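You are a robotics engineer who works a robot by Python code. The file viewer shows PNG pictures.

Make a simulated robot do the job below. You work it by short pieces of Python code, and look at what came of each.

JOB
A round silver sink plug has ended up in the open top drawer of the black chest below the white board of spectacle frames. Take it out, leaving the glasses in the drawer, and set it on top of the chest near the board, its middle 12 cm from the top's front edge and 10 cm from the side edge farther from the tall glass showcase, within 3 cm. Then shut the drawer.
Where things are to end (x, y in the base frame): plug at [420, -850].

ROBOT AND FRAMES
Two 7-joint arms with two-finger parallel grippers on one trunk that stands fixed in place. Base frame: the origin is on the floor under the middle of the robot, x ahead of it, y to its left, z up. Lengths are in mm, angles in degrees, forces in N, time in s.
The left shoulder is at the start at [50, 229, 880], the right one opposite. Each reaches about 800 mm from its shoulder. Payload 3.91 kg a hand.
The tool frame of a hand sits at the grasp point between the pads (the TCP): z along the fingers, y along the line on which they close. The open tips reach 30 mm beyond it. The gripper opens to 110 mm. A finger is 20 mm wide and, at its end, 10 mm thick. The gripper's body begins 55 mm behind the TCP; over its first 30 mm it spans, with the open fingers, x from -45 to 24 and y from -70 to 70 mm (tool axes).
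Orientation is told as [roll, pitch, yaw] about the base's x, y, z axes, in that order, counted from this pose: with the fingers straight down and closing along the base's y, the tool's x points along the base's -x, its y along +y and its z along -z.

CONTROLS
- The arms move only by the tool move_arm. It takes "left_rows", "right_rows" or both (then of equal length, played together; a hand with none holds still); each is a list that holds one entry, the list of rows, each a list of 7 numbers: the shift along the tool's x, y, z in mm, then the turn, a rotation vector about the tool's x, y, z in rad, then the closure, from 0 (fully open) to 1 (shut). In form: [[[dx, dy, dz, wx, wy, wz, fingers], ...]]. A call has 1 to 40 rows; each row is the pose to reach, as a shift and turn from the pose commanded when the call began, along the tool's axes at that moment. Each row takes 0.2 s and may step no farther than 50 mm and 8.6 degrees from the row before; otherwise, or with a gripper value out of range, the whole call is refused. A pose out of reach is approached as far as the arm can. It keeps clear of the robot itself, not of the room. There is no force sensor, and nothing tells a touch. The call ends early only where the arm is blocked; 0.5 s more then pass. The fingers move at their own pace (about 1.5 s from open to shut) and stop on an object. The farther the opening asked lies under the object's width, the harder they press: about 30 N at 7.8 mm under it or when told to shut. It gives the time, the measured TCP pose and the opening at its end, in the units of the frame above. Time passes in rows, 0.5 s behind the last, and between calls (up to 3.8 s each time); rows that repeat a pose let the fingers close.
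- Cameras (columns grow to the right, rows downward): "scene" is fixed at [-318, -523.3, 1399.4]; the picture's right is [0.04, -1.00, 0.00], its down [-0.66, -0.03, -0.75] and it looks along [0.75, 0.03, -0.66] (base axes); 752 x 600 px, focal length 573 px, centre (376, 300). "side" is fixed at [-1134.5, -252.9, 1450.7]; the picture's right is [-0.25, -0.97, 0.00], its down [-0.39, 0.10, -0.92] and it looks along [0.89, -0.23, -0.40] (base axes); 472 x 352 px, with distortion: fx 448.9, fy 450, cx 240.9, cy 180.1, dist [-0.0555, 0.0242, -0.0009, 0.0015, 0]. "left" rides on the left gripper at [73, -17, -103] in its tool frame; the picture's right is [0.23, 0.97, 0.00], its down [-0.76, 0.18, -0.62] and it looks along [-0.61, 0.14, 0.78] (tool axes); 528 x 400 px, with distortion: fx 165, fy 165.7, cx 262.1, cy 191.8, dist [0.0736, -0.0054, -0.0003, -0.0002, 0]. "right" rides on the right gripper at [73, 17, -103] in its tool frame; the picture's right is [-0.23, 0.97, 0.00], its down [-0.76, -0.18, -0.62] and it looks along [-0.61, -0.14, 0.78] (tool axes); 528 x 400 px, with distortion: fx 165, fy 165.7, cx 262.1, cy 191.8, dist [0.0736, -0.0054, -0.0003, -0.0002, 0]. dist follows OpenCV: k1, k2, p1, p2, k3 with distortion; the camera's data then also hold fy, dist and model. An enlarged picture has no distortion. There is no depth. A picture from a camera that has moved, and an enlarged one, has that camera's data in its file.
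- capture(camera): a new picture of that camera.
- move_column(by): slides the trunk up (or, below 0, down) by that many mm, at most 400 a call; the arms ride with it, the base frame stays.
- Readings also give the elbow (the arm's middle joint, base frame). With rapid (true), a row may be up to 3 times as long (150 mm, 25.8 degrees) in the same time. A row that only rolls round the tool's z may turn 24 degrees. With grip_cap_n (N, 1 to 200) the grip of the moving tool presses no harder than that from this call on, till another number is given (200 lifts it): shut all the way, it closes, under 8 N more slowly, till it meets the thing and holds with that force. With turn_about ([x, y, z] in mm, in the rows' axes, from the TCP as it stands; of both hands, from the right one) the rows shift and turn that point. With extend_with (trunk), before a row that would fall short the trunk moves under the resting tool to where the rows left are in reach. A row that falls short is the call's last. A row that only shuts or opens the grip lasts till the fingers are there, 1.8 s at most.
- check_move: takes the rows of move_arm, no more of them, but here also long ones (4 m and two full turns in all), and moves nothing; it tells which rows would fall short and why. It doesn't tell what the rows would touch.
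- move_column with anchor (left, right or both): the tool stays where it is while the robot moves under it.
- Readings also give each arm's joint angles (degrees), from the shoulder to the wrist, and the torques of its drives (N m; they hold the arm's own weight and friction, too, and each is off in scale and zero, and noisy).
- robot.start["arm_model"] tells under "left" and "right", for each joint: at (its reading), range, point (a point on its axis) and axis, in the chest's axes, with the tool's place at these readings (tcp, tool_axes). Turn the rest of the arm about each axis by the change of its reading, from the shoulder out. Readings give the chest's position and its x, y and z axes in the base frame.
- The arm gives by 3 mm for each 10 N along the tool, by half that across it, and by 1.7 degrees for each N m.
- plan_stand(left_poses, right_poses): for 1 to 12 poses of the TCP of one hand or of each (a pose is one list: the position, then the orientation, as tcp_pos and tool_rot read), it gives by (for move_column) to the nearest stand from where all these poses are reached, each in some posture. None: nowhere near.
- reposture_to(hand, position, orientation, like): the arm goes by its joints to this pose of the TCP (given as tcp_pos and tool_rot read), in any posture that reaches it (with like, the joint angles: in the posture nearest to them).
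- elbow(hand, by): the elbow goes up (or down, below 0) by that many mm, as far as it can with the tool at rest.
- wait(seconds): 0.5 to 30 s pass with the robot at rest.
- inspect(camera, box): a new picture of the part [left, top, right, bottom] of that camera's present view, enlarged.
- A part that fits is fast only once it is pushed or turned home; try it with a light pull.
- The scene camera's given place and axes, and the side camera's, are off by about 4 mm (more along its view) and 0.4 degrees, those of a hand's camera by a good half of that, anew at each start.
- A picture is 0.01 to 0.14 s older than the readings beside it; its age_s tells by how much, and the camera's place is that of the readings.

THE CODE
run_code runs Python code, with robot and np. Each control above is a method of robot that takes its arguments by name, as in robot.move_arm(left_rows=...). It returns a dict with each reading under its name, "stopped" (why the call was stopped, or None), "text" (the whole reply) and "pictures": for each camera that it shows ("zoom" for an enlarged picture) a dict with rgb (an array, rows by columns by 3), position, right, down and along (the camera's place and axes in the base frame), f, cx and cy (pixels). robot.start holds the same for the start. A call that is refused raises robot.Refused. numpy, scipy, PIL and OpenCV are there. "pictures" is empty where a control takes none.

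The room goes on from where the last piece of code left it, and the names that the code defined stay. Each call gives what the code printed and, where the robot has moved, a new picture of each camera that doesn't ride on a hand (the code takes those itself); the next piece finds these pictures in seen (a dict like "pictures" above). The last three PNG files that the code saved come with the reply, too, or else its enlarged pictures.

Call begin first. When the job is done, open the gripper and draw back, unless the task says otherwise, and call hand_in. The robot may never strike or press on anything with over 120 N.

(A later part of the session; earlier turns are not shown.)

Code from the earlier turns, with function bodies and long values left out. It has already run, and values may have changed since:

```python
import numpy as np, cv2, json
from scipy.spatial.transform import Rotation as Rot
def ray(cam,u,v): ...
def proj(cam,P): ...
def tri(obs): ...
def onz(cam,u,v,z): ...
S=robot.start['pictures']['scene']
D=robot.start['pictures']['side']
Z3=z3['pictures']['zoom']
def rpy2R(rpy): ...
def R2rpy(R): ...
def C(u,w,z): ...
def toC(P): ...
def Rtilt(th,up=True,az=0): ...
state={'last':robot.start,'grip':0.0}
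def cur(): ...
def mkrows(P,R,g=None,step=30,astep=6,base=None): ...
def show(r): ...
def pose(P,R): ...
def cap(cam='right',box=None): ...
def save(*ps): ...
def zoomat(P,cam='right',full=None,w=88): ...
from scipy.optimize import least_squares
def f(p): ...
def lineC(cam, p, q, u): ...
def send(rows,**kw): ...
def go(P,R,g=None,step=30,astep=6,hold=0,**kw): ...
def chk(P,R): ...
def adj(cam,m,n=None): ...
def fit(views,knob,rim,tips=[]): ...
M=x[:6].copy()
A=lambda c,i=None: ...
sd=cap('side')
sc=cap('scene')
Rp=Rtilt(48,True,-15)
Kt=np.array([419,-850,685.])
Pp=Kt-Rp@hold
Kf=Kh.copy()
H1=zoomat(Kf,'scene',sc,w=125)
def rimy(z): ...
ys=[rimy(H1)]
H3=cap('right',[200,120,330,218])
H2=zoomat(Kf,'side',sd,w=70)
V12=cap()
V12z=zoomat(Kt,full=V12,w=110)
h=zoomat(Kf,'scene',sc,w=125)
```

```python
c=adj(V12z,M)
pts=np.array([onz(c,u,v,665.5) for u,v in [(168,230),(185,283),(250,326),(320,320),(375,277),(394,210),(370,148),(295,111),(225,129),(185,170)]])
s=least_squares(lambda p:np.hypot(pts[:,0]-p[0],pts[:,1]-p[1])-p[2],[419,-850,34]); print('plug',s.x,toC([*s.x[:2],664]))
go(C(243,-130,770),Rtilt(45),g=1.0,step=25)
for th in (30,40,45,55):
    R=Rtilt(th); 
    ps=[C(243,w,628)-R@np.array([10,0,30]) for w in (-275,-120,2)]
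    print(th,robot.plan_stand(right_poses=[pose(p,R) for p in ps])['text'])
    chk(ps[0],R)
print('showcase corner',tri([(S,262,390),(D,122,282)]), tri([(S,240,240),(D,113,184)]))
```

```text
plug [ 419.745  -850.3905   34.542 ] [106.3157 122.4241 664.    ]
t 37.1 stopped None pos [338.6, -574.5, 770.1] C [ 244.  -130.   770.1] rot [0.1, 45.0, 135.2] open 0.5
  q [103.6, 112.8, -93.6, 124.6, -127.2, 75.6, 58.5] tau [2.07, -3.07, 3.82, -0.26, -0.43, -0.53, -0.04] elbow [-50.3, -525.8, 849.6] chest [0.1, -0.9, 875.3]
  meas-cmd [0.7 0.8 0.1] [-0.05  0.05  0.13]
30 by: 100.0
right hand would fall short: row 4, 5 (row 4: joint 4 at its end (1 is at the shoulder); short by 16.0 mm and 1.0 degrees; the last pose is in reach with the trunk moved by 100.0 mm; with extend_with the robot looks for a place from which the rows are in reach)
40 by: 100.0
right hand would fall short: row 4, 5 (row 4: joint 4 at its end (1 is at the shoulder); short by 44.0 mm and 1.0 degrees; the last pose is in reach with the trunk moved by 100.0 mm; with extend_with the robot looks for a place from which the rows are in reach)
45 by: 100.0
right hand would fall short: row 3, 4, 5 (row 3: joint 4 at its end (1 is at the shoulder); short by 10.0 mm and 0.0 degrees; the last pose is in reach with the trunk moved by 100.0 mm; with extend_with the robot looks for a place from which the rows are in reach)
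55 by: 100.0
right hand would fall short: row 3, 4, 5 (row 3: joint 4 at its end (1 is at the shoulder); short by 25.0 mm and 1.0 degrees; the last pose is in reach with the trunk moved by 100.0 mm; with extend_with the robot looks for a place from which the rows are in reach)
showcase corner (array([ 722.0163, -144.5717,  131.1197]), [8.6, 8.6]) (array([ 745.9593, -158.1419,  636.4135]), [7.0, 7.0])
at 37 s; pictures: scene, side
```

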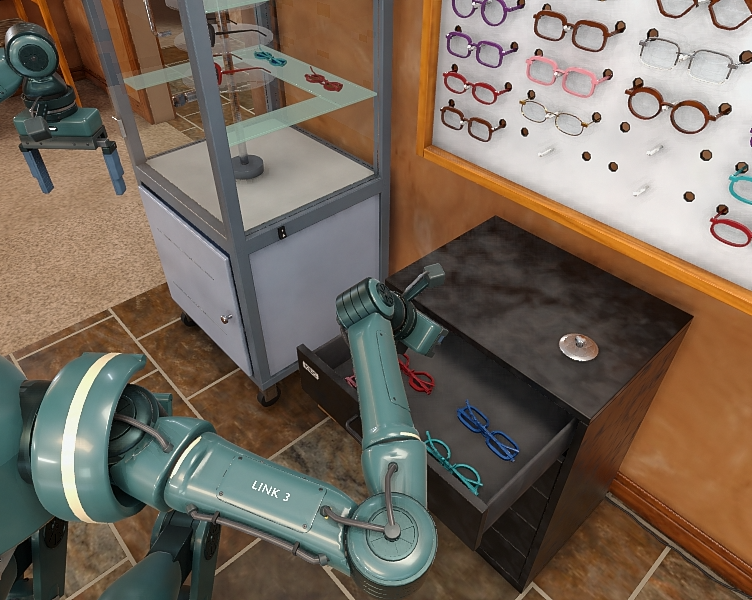

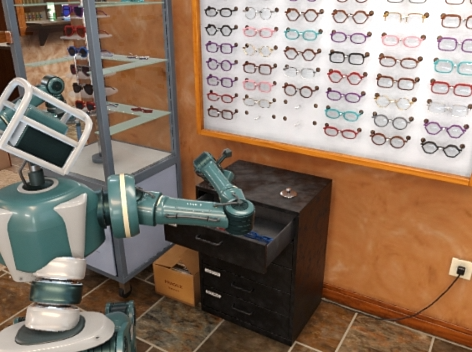

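```python
z0=state['last']['chest position'][2]
r=robot.move_column(by=130); show(r); print(r['left_tcp_pos'])
state['cmd']=(state['cmd'][0]+[0,0,r['chest position'][2]-z0],state['cmd'][1]); print(state['cmd'][0])
Rd=Rtilt(45)
chk(C(243,-270,730),Rd)
```

```text
t 39.2 stopped None pos [337.1, -576.5, 899.3] C [ 241.5 -129.7  899.3] rot [0.1, 45.0, 135.2] open 0.5
  q [103.8, 112.9, -93.7, 124.7, -127.1, 75.6, 58.4] tau [2.55, -3.38, 3.82, -0.11, -0.43, -0.32, -0.04] elbow [-50.3, -521.1, 979.2] chest [-0.0, -0.5, 1004.6]
[480.4, -10.3, 1084.0]
[ 337.9023 -575.2517  899.3   ]
right hand would fall short: row 5 (row 5: joint 2, 4, 5 at its end (1 is at the shoulder); short by 21.0 mm and 0.0 degrees; another posture of the arm reaches the last pose; with extend_with the robot looks for a place from which the rows are in reach)
at 39 s; pictures: scene, side
```

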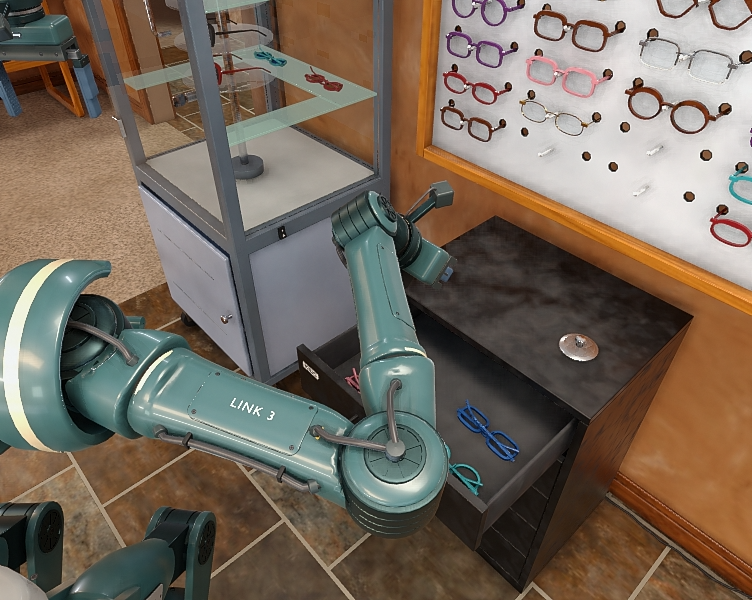

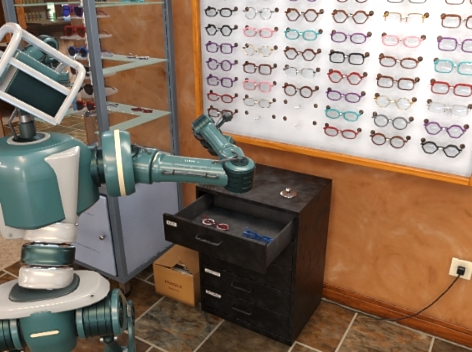

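```python
def pathrows(wps,step=40,astep=8,g=None):
    p0,Rc=state['cmd']; g=state['grip'] if g is None else g; rows=[]; pa,Ra=p0,Rc
    for P,R in wps:
        rv=Rot.from_matrix(Ra.T@R).as_rotvec(); n=int(max(1,np.ceil(np.linalg.norm(P-pa)/step),np.ceil(np.degrees(np.linalg.norm(rv))/astep)))
        for k in range(1,n+1):
            p=pa+(P-pa)*k/n; Rk=Ra@Rot.from_rotvec(rv*k/n).as_matrix()
            rows.append([*map(float,Rc.T@(p-p0)),*map(float,Rot.from_matrix(Rc.T@Rk).as_rotvec()),float(g)])
        pa,Ra=P,R
    return rows
for th,az in ((30,0),(35,0),(40,0),(45,0),(40,-15),(45,-20),(40,15)):
    R=Rtilt(th,True,az); t=R@np.array([10,0,30])
    wps=[(C(243,-170,700)-t,R),(C(243,-260,675)-t,R),(C(243,-260,630)-t,R),(C(243,2,630)-t,R)]
    print(th,az,robot.check_move(right_rows=[pathrows(wps)])['text'])
```

```text
30 0 every row is in reach
35 0 right hand would fall short: row 9, 10, 11 (row 9: joint 3, 5 at its end (1 is at the shoulder); short by 8.0 mm and 0.0 degrees; another posture of the arm reaches the last pose; with extend_with the robot looks for a place from which the rows are in reach)
40 0 right hand would fall short: row 8, 9, 10, 11, 12, 13, 14, 15, 16, 17 (row 8: joint 2, 3, 5 at its end (1 is at the shoulder); short by 31.0 mm and 0.0 degrees; another posture of the arm reaches the last pose; with extend_with the robot looks for a place from which the rows are in reach)
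45 0 right hand would fall short: row 6, 7, 8, 9, 10, 11, 12, 13, 14, 15, 16, 17 (row 6: joint 2, 5 at its end (1 is at the shoulder); short by 22.0 mm and 1.0 degrees; another posture of the arm reaches the last pose; with extend_with the robot looks for a place from which the rows are in reach)
40 -15 right hand would fall short: row 8, 9, 10, 11 (row 8: joint 5 at its end (1 is at the shoulder); short by 30.0 mm and 0.0 degrees; another posture of the arm reaches the last pose; with extend_with the robot looks for a place from which the rows are in reach)
45 -20 right hand would fall short: row 10, 17 (row 10: joint 1, 5, 7 at its end (1 is at the shoulder); short by 23.0 mm and 0.0 degrees; another posture of the arm reaches the last pose; with extend_with the robot looks for a place from which the rows are in reach)
40 15 right hand would fall short: row 10, 17 (row 10: joint 2, 3, 5 at its end (1 is at the shoulder); short by 11.0 mm and 0.0 degrees; another posture of the arm reaches the last pose; with extend_with the robot looks for a place from which the rows are in reach)
at 39 s; pictures: scene, side
```

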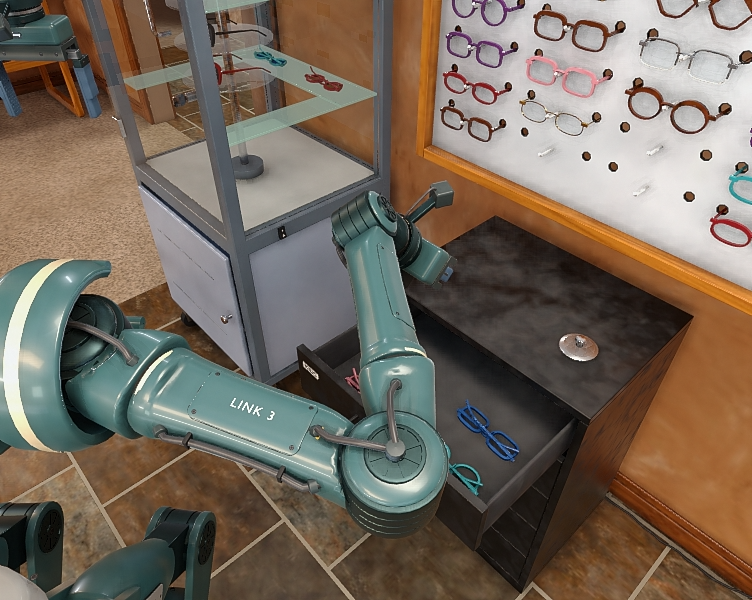

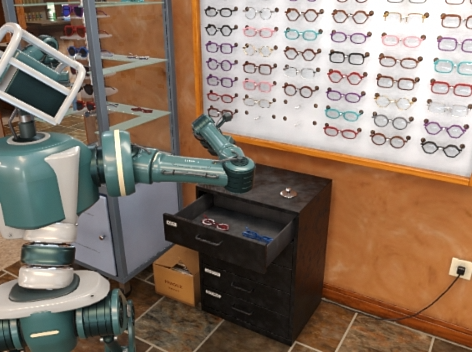

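```python
Rd=Rtilt(29); t=Rd@np.array([10,0,30])
send(pathrows([(C(243,-170,710)-t,Rd)],step=25,astep=5))
W1=cap('right',[100,40,440,298])
send(pathrows([(C(243,-262,685)-t,Rd)],step=18,astep=5))
W2=cap('right',[100,40,440,298]); G=zoomat(C(243,-250,630),'side',sd,w=110)
save(W1,W2,G)
```

```text
t 41.3 stopped None pos [294.1, -531.4, 733.2] C [ 243.  -192.   733.2] rot [0.1, 29.1, 135.1] open 0.5
  q [94.3, 113.0, -115.0, 125.7, -132.7, 61.7, 71.0] tau [1.17, -0.92, 3.52, 0.69, -0.3, -0.15, -0.03] elbow [-53.8, -520.1, 984.7] chest [-0.2, -0.4, 1001.7]
  meas-cmd [ 1.  -0.9  1.8] [-0.13 -0.01  0.05]
t 42.9 stopped None pos [228.0, -465.4, 707.0] C [ 243.  -285.4  707. ] rot [0.0, 29.2, 135.1] open 0.5
  q [91.8, 121.2, -126.2, 140.9, -149.9, 62.8, 83.0] tau [-1.51, -0.85, 2.43, 1.52, -0.32, -0.05, -0.02] elbow [-95.7, -500.2, 987.4] chest [0.2, -0.3, 1002.4]
  meas-cmd [-0.1  0.   0.6] [-0.14 -0.14  0.1 ]
at 43 s; pictures: scene, side, a.png, b.png, c.png
```

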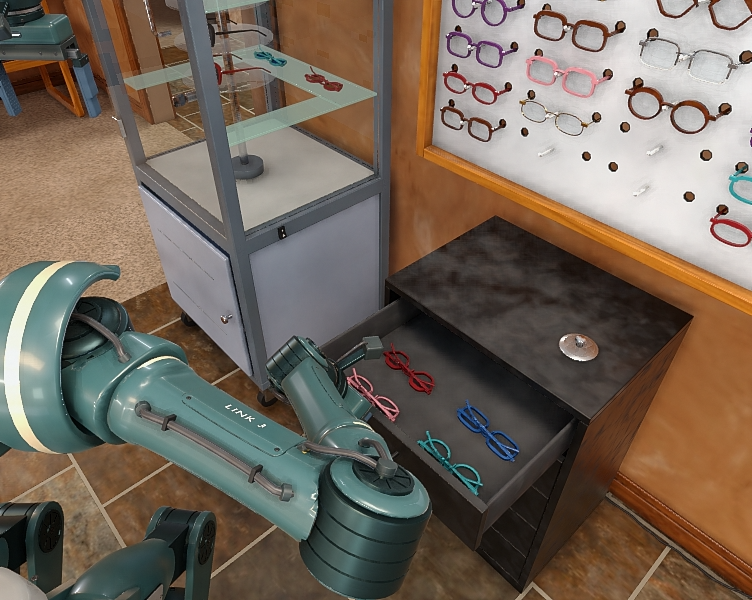

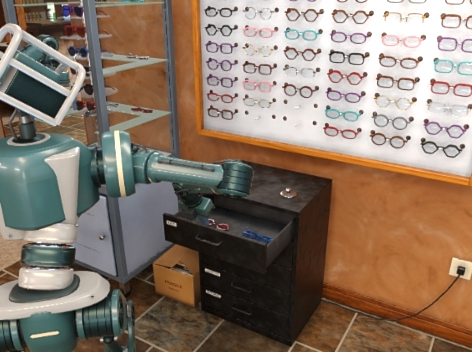

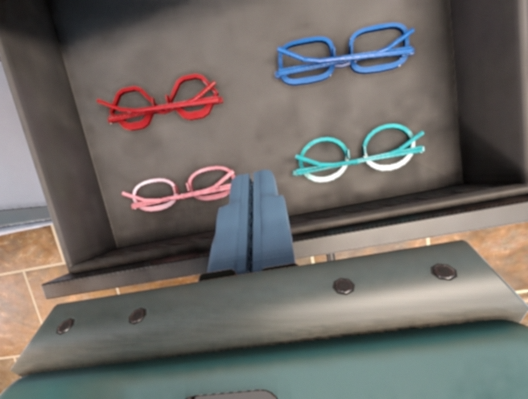

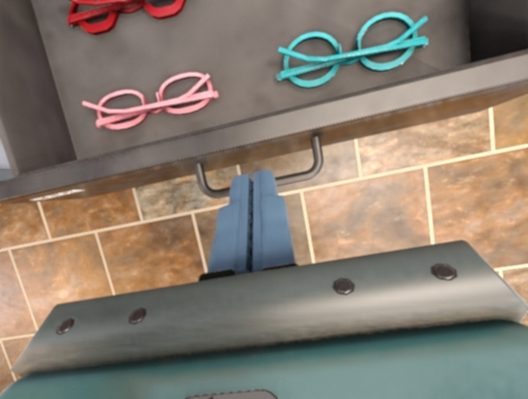

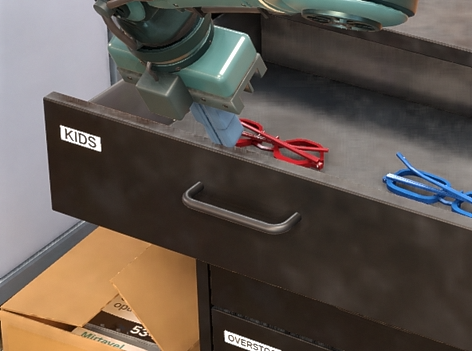

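```python
a1,a2=adj(W1,M),adj(W2,M)
for u in (100,243,400):
    L=np.array([lineC(a1,(46,299),(528,223),u),lineC(a2,(0,201),(528,80),u)]); print(u,'outer top edge',np.linalg.solve(L[:,:2],L[:,2]))
print('at z=644',toC(onz(a2,0,201,644)),toC(onz(a2,528,80,644)))
# side camera corrected by the known top corner
print('handle',toC(tri([(a2,209,193),(G,189,202)])[0]),toC(tri([(a2,315,171),(G,275,230)])[0]))
L=np.array([lineC(G,(44,96),(472,228),243),lineC(a2,(0,201),(528,80),243)]); print('edge w/ side',np.linalg.solve(L[:,:2],L[:,2]))
print('tip corner in side',proj(G,state['cmd'][0]+t))
```

```text
100 outer top edge [-241.1893  643.0722]
243 outer top edge [-240.7096  641.7002]
400 outer top edge [-240.183   640.1939]
at z=644 [ 449.6349 -240.7383  644.    ] [  74.8925 -241.3899  644.    ]
handle [ 291.155  -265.1753  596.9988] [ 199.1345 -266.4066  597.8896]
edge w/ side [-240.5712  640.8782]
tip corner in side [230.2806 123.0706]
at 43 s; pictures: none, as the robot has not moved
```

```python
wps=[(C(244,-256,627)-t,Rd),(C(244,2,627)-t,Rd)]
print(robot.check_move(right_rows=[pathrows(wps)])['text'])
send(pathrows([(C(244,-256,627)-t,Rd)],step=10))
G0=zoomat(C(243,-230,620),'side',sd,w=110)
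send(pathrows([(C(244,-190,627)-t,Rd)],step=5))
W3=cap(); G=zoomat(C(243,-230,620),'side',sd,w=110)
save(G0,G,W3)
```

```text
every row is in reach
t 44.6 stopped None pos [233.9, -469.3, 649.5] C [ 244.4 -278.5  649.5] rot [0.1, 29.2, 135.1] open 0.5
  q [89.4, 110.0, -137.2, 132.2, -161.6, 55.8, 98.3] tau [0.54, 0.44, 2.25, 1.65, -0.33, 0.02, 0.0] elbow [-42.4, -521.5, 991.9] chest [0.7, 0.2, 1005.1]
  meas-cmd [ 0.9 -0.3  1.1] [-0.2  -0.08  0.05]
t 47.9 stopped None pos [279.3, -514.9, 649.1] C [ 244.2 -214.1  649.1] rot [0.1, 28.9, 135.1] open 0.5
  q [83.2, 102.9, -126.7, 120.6, -151.4, 48.9, 94.3] tau [3.82, 0.29, 3.39, -0.22, -0.75, -0.03, 0.05] elbow [-5.1, -536.0, 1002.3] chest [-0.2, 1.1, 1007.7]
  meas-cmd [-0.4  0.7  0.7] [0.01 0.13 0.05]
at 48 s; pictures: scene, side, a.png, b.png, c.png
```

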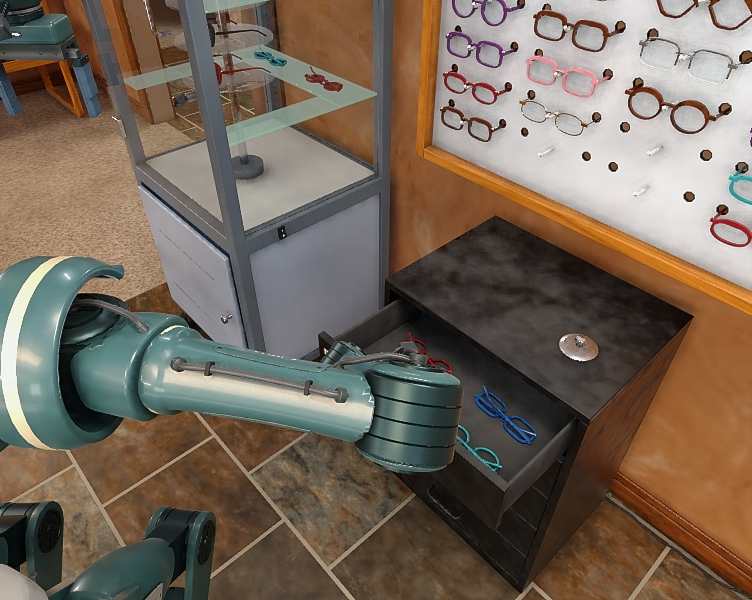

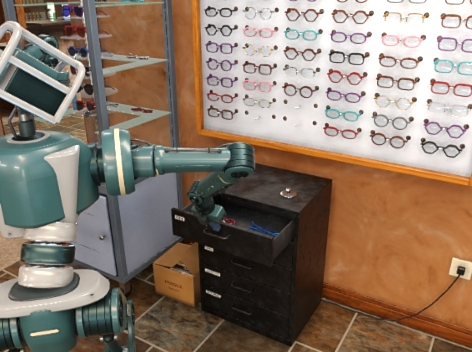

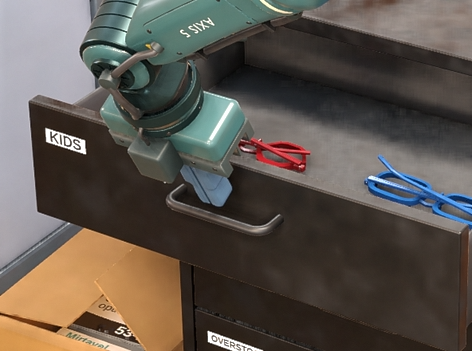

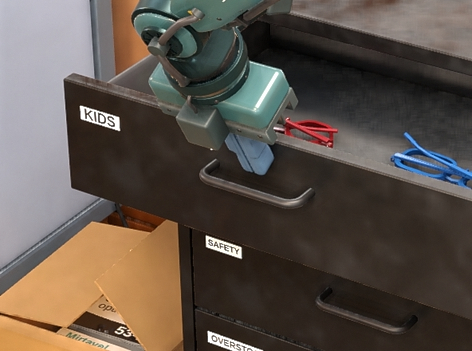

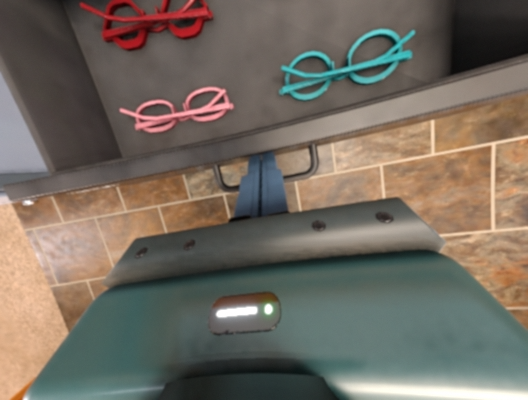

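```python
send(pathrows([(C(244,-15,627)-t,Rd)],step=8))
W4=cap(); G=zoomat(C(243,-20,620),'side',sd,w=130); G2=zoomat(C(20,0,620),'scene',sc,w=125)
save(W4,G,G2)
```

```text
t 52.7 stopped None pos [402.9, -638.7, 649.1] C [244.1 -39.2 649.1] rot [0.2, 28.8, 135.1] open 0.5
  q [82.3, 83.9, -119.1, 81.1, -117.1, 35.5, 64.4] tau [9.33, 1.12, 4.13, -1.77, -0.67, -0.69, 0.05] elbow [97.9, -533.4, 993.3] chest [0.0, 1.0, 1007.7]
  meas-cmd [-0.6  0.7  0.7] [0.02 0.27 0.  ]
at 53 s; pictures: scene, side, a.png, b.png, c.png
```

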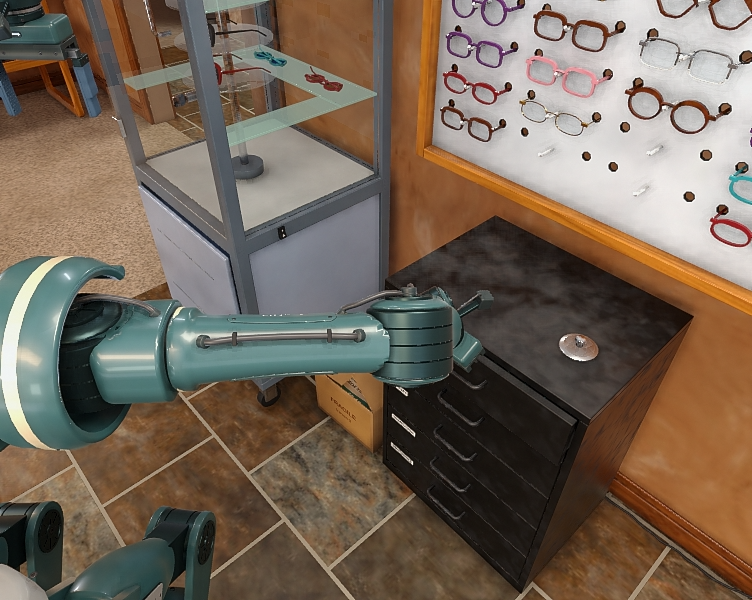

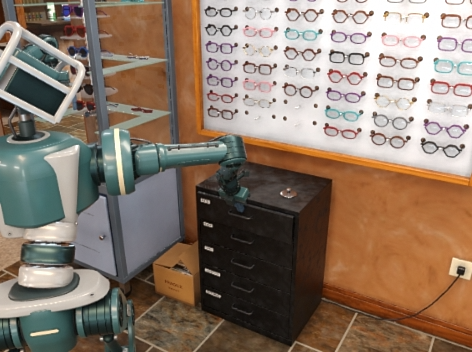

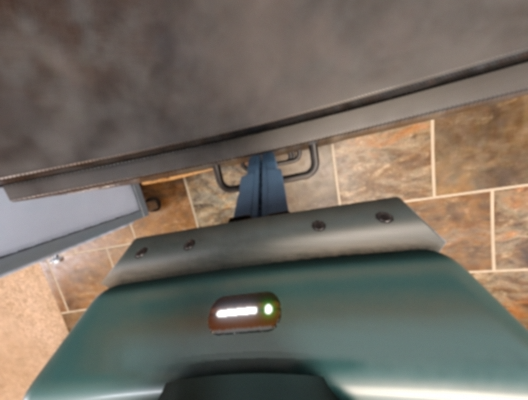

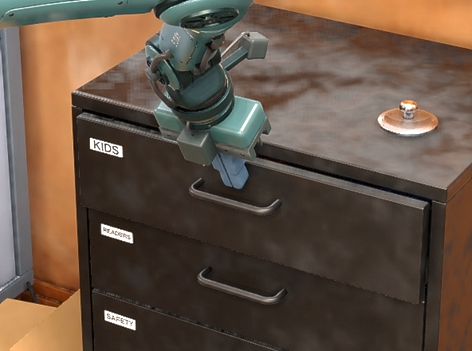

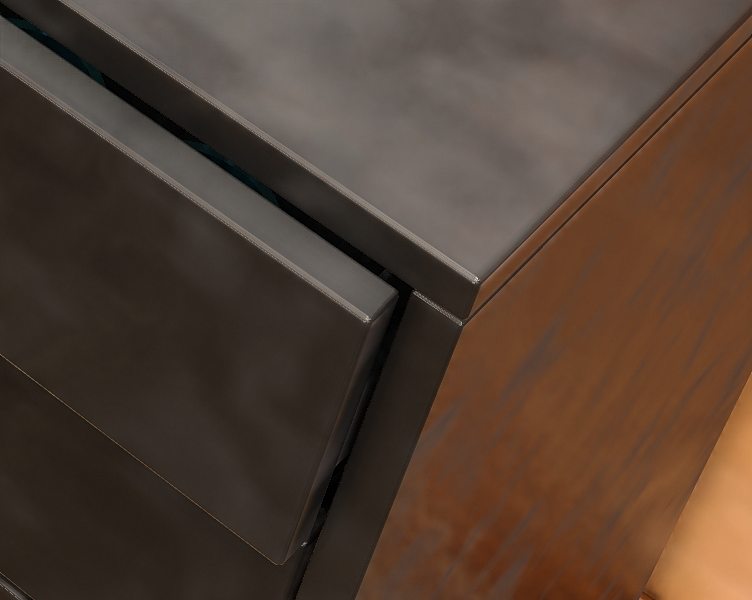

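```python
send(pathrows([(C(244,-4,627)-t,Rd)],step=3))
base=np.array(state['last']['right_joint torques']); ims=[]
for w in (-2,0,1.5,3,4.5):
    r=send(pathrows([(C(244,w,627)-t,Rd)],step=2)*2)
    d=np.array(r['right_joint torques'])-base; print(w,'dtau',d.round(2))
    ims.append(zoomat(C(20,0,620),'scene',sc,w=125))
    if np.linalg.norm(d)>2.0: break
G=zoomat(C(243,-20,620),'side',sd,w=130)
save(ims[-1],G,cap())
```

```text
t 53.8 stopped None pos [410.8, -647.9, 649.1] C [243.2 -27.1 649.1] rot [0.2, 28.8, 135.1] open 0.4
  q [81.9, 82.3, -118.9, 77.8, -114.0, 34.7, 61.6] tau [9.6, 2.23, 3.93, -1.47, -0.55, -0.64, 0.04] elbow [106.0, -536.4, 990.2] chest [0.0, 1.0, 1007.7]
  meas-cmd [-0.4 -0.7  0.7] [0.02 0.27 0.  ]
t 54.3 stopped None pos [411.8, -646.3, 649.5] C [245.  -27.5 649.5] rot [0.2, 28.8, 135.1] open 0.5
  q [81.9, 82.1, -118.8, 77.4, -113.7, 34.7, 61.2] tau [9.72, 1.5, 4.02, -2.41, -0.59, -0.88, -0.04] elbow [107.1, -533.6, 991.8] chest [-0.1, 1.0, 1007.7]
  meas-cmd [-0.8  2.3  1.1] [0.02 0.27 0.  ]
-2 dtau [ 0.12 -0.73  0.09 -0.94 -0.04 -0.24 -0.08]
t 54.8 stopped None pos [414.7, -648.7, 649.0] C [245.4 -23.8 649. ] rot [0.2, 28.8, 135.1] open 0.5
  q [81.7, 81.6, -118.8, 76.6, -112.9, 34.4, 60.6] tau [10.26, 1.66, 3.79, -1.79, -0.65, -0.86, 0.05] elbow [109.1, -532.1, 988.8] chest [-0.2, 1.3, 1007.8]
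  meas-cmd [0.6 1.3 0.6] [0.02 0.27 0.  ]
0 dtau [ 0.66 -0.57 -0.14 -0.32 -0.1  -0.22  0.01]
t 55.3 stopped None pos [414.7, -648.7, 649.0] C [245.4 -23.8 649. ] rot [0.2, 28.8, 135.1] open 0.5
  q [81.7, 81.6, -118.8, 76.6, -112.8, 34.4, 60.5] tau [10.42, 1.41, 4.12, -2.25, -0.69, -1.01, -0.04] elbow [110.0, -533.8, 988.9] chest [-0.3, 1.3, 1007.7]
  meas-cmd [-0.4  2.4  0.6] [0.02 0.27 0.  ]
1.5 dtau [ 0.82 -0.82  0.19 -0.78 -0.14 -0.37 -0.08]
t 55.8 stopped None pos [414.8, -648.7, 649.1] C [245.4 -23.7 649.1] rot [0.0, 28.5, 135.2] open 0.5
  q [81.7, 81.5, -118.8, 76.3, -112.2, 34.5, 59.9] tau [10.96, 1.65, 4.5, -4.18, -1.13, -1.48, -0.01] elbow [110.0, -533.8, 988.9] chest [-0.5, 1.5, 1007.7]
  meas-cmd [-1.4  3.4  0.7] [0.35 0.35 0.2 ]
3 dtau [ 1.36 -0.58  0.57 -2.71 -0.58 -0.84 -0.05]
at 56 s; pictures: scene, side, a.png, b.png, c.png
```

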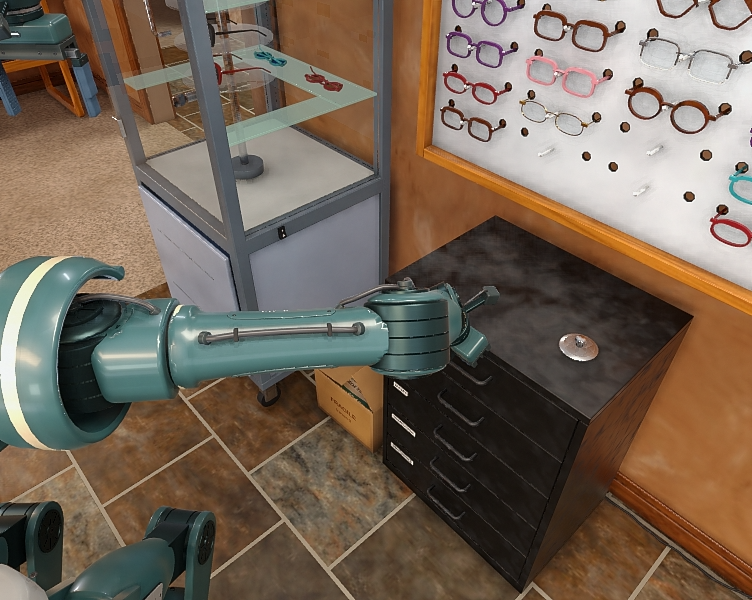

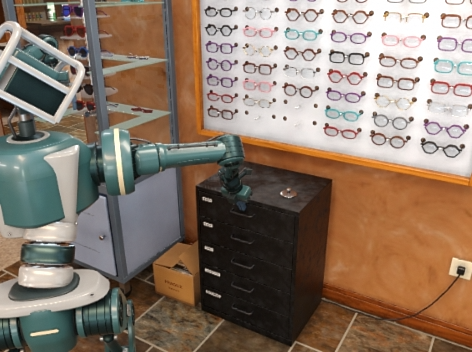

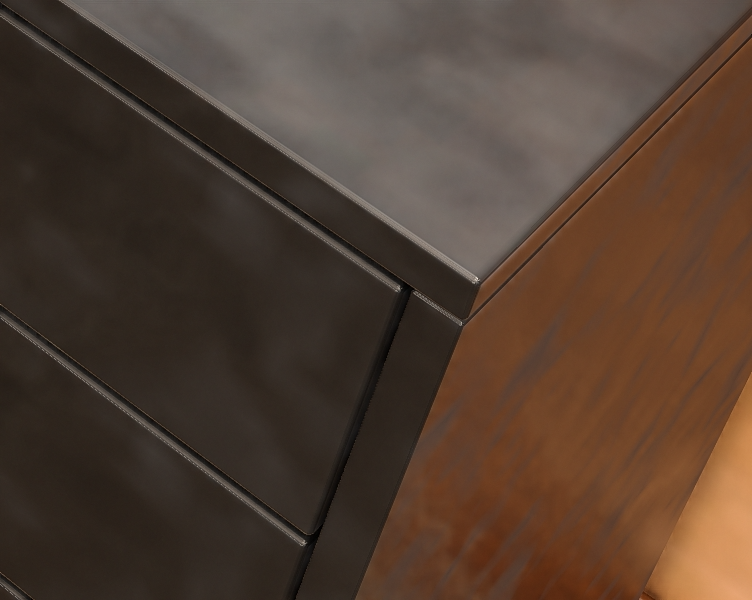

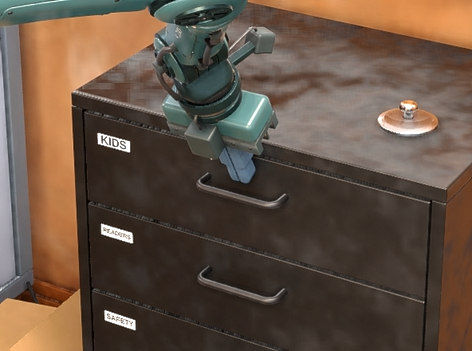

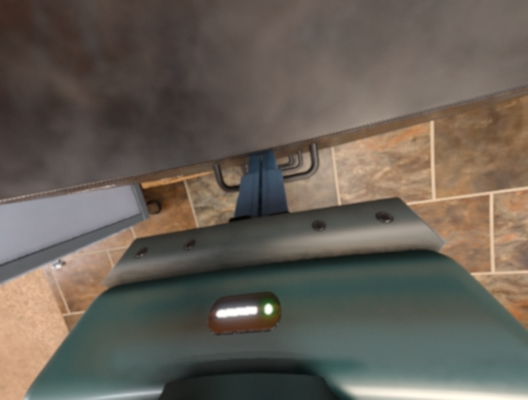

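```python
send(pathrows([(C(244,-25,645)-t,Rd)],step=8))
send(pathrows([(C(244,-140,780)-t,Rd)],step=25))
send([[0,0,0,0,0,0,0.0]]*3,grip_cap_n=200)
show(robot.wait(seconds=3))
F1=zoomat(C(20,0,620),'scene',sc,w=125); F2=cap('scene',[440,260,720,484]); F3=cap('side',[140,140,360,350])
# plug against the top's edges, in one camera
zt=656
fr=onz(Z3,466,508,zt); br=onz(Z3,693,281,zt); fl=onz(S,385,280,zt); pc=onz(h,372,410,zt+3)
eu=(fl-fr)/np.linalg.norm(fl-fr); ew=(br-fr)/np.linalg.norm(br-fr)
print('from side edge',(pc-fr)@eu,'from front edge',(pc-fr)@ew)
save(F1,F2,F3)
```

```text
t 57.2 stopped None pos [398.4, -631.8, 667.5] C [245.8 -47.2 667.5] rot [0.0, 29.3, 135.1] open 0.5
  q [83.8, 87.4, -116.7, 86.0, -119.4, 39.3, 64.5] tau [6.5, 1.6, 3.24, -0.75, -0.23, -0.26, 0.01] elbow [82.7, -537.9, 998.0] chest [0.0, 1.0, 1007.7]
  meas-cmd [2.  0.5 1.1] [-0.21 -0.21  0.1 ]
t 59.3 stopped None pos [315.1, -552.1, 803.9] C [ 243.2 -162.5  803.9] rot [0.0, 29.3, 135.1] open 0.5
  q [95.6, 112.1, -101.9, 122.7, -120.9, 70.1, 61.4] tau [1.52, -1.71, 3.55, 0.04, -0.3, -0.33, -0.02] elbow [-47.1, -523.2, 991.7] chest [0.1, 0.9, 1007.4]
  meas-cmd [ 0.  -1.1  2.5] [-0.21 -0.21  0.1 ]
t 61.2 stopped None pos [315.2, -552.1, 803.6] C [ 243.3 -162.4  803.6] rot [0.0, 29.3, 135.1] open 110.0
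  q [95.5, 112.1, -101.9, 122.6, -120.9, 70.0, 61.5] tau [1.96, -1.18, 3.62, 0.19, -0.37, -0.3, 0.02] elbow [-44.5, -521.8, 997.3] chest [0.0, 1.0, 1007.4]
  meas-cmd [ 0.1 -1.1  2.2] [-0.21 -0.21  0.1 ]
t 64.2 stopped None pos [315.2, -552.1, 803.6] C [ 243.3 -162.4  803.6] rot [0.0, 29.3, 135.1] open 110.0
  q [95.5, 112.1, -101.9, 122.6, -120.9, 70.0, 61.5] tau [1.95, -1.2, 3.59, 0.2, -0.35, -0.29, 0.03] elbow [-44.5, -521.8, 997.3] chest [0.0, 1.0, 1007.4]
from side edge 98.45864169013453 from front edge 119.74367234863328
at 64 s; pictures: scene, side, a.png, b.png, c.png
```

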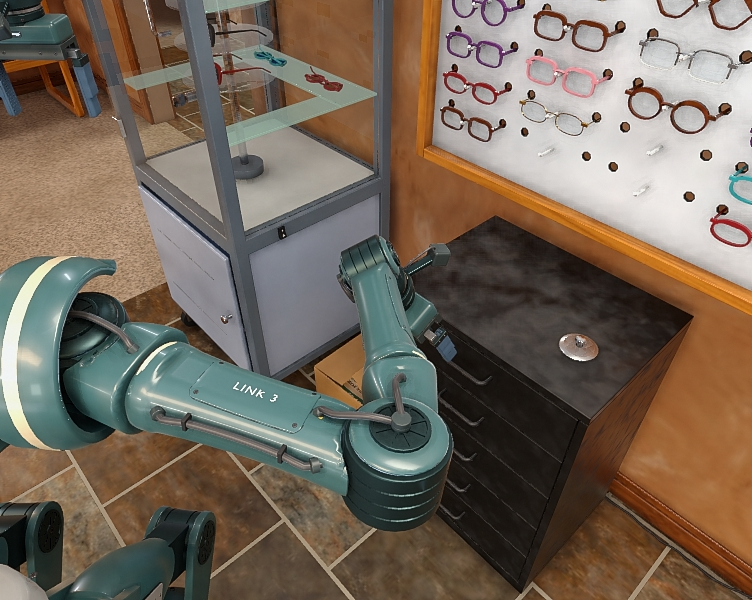

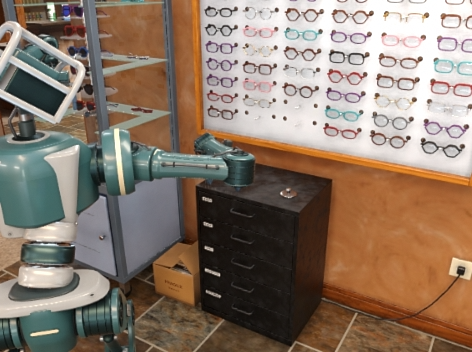

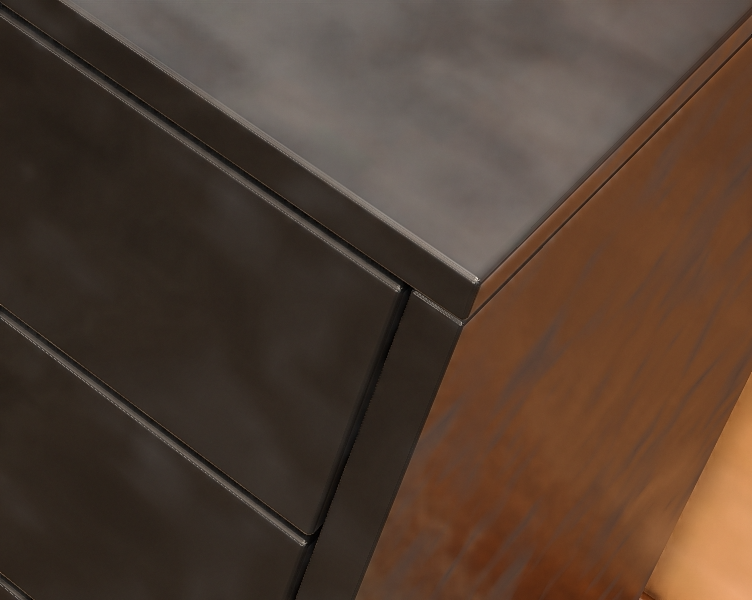

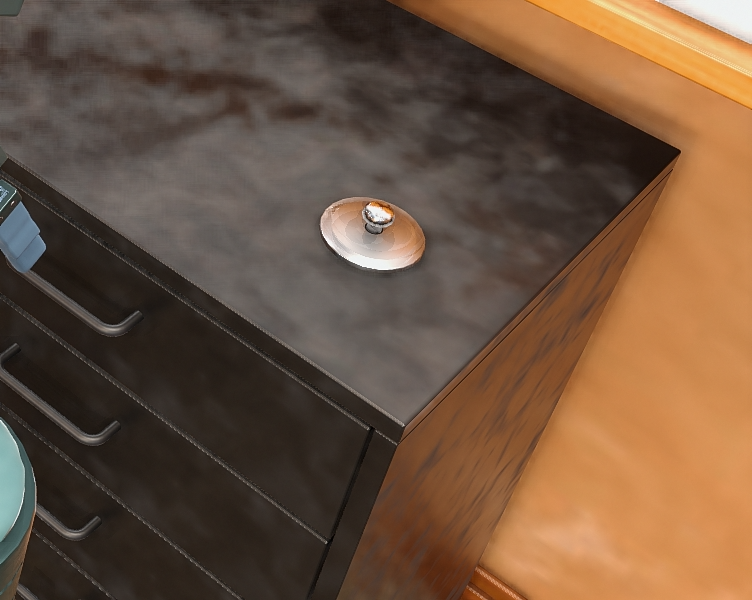

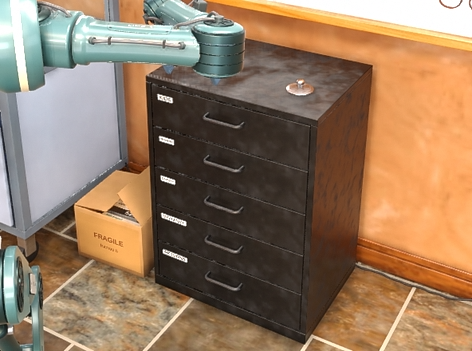

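Request:
hand_in()

```text
Handed in.
```

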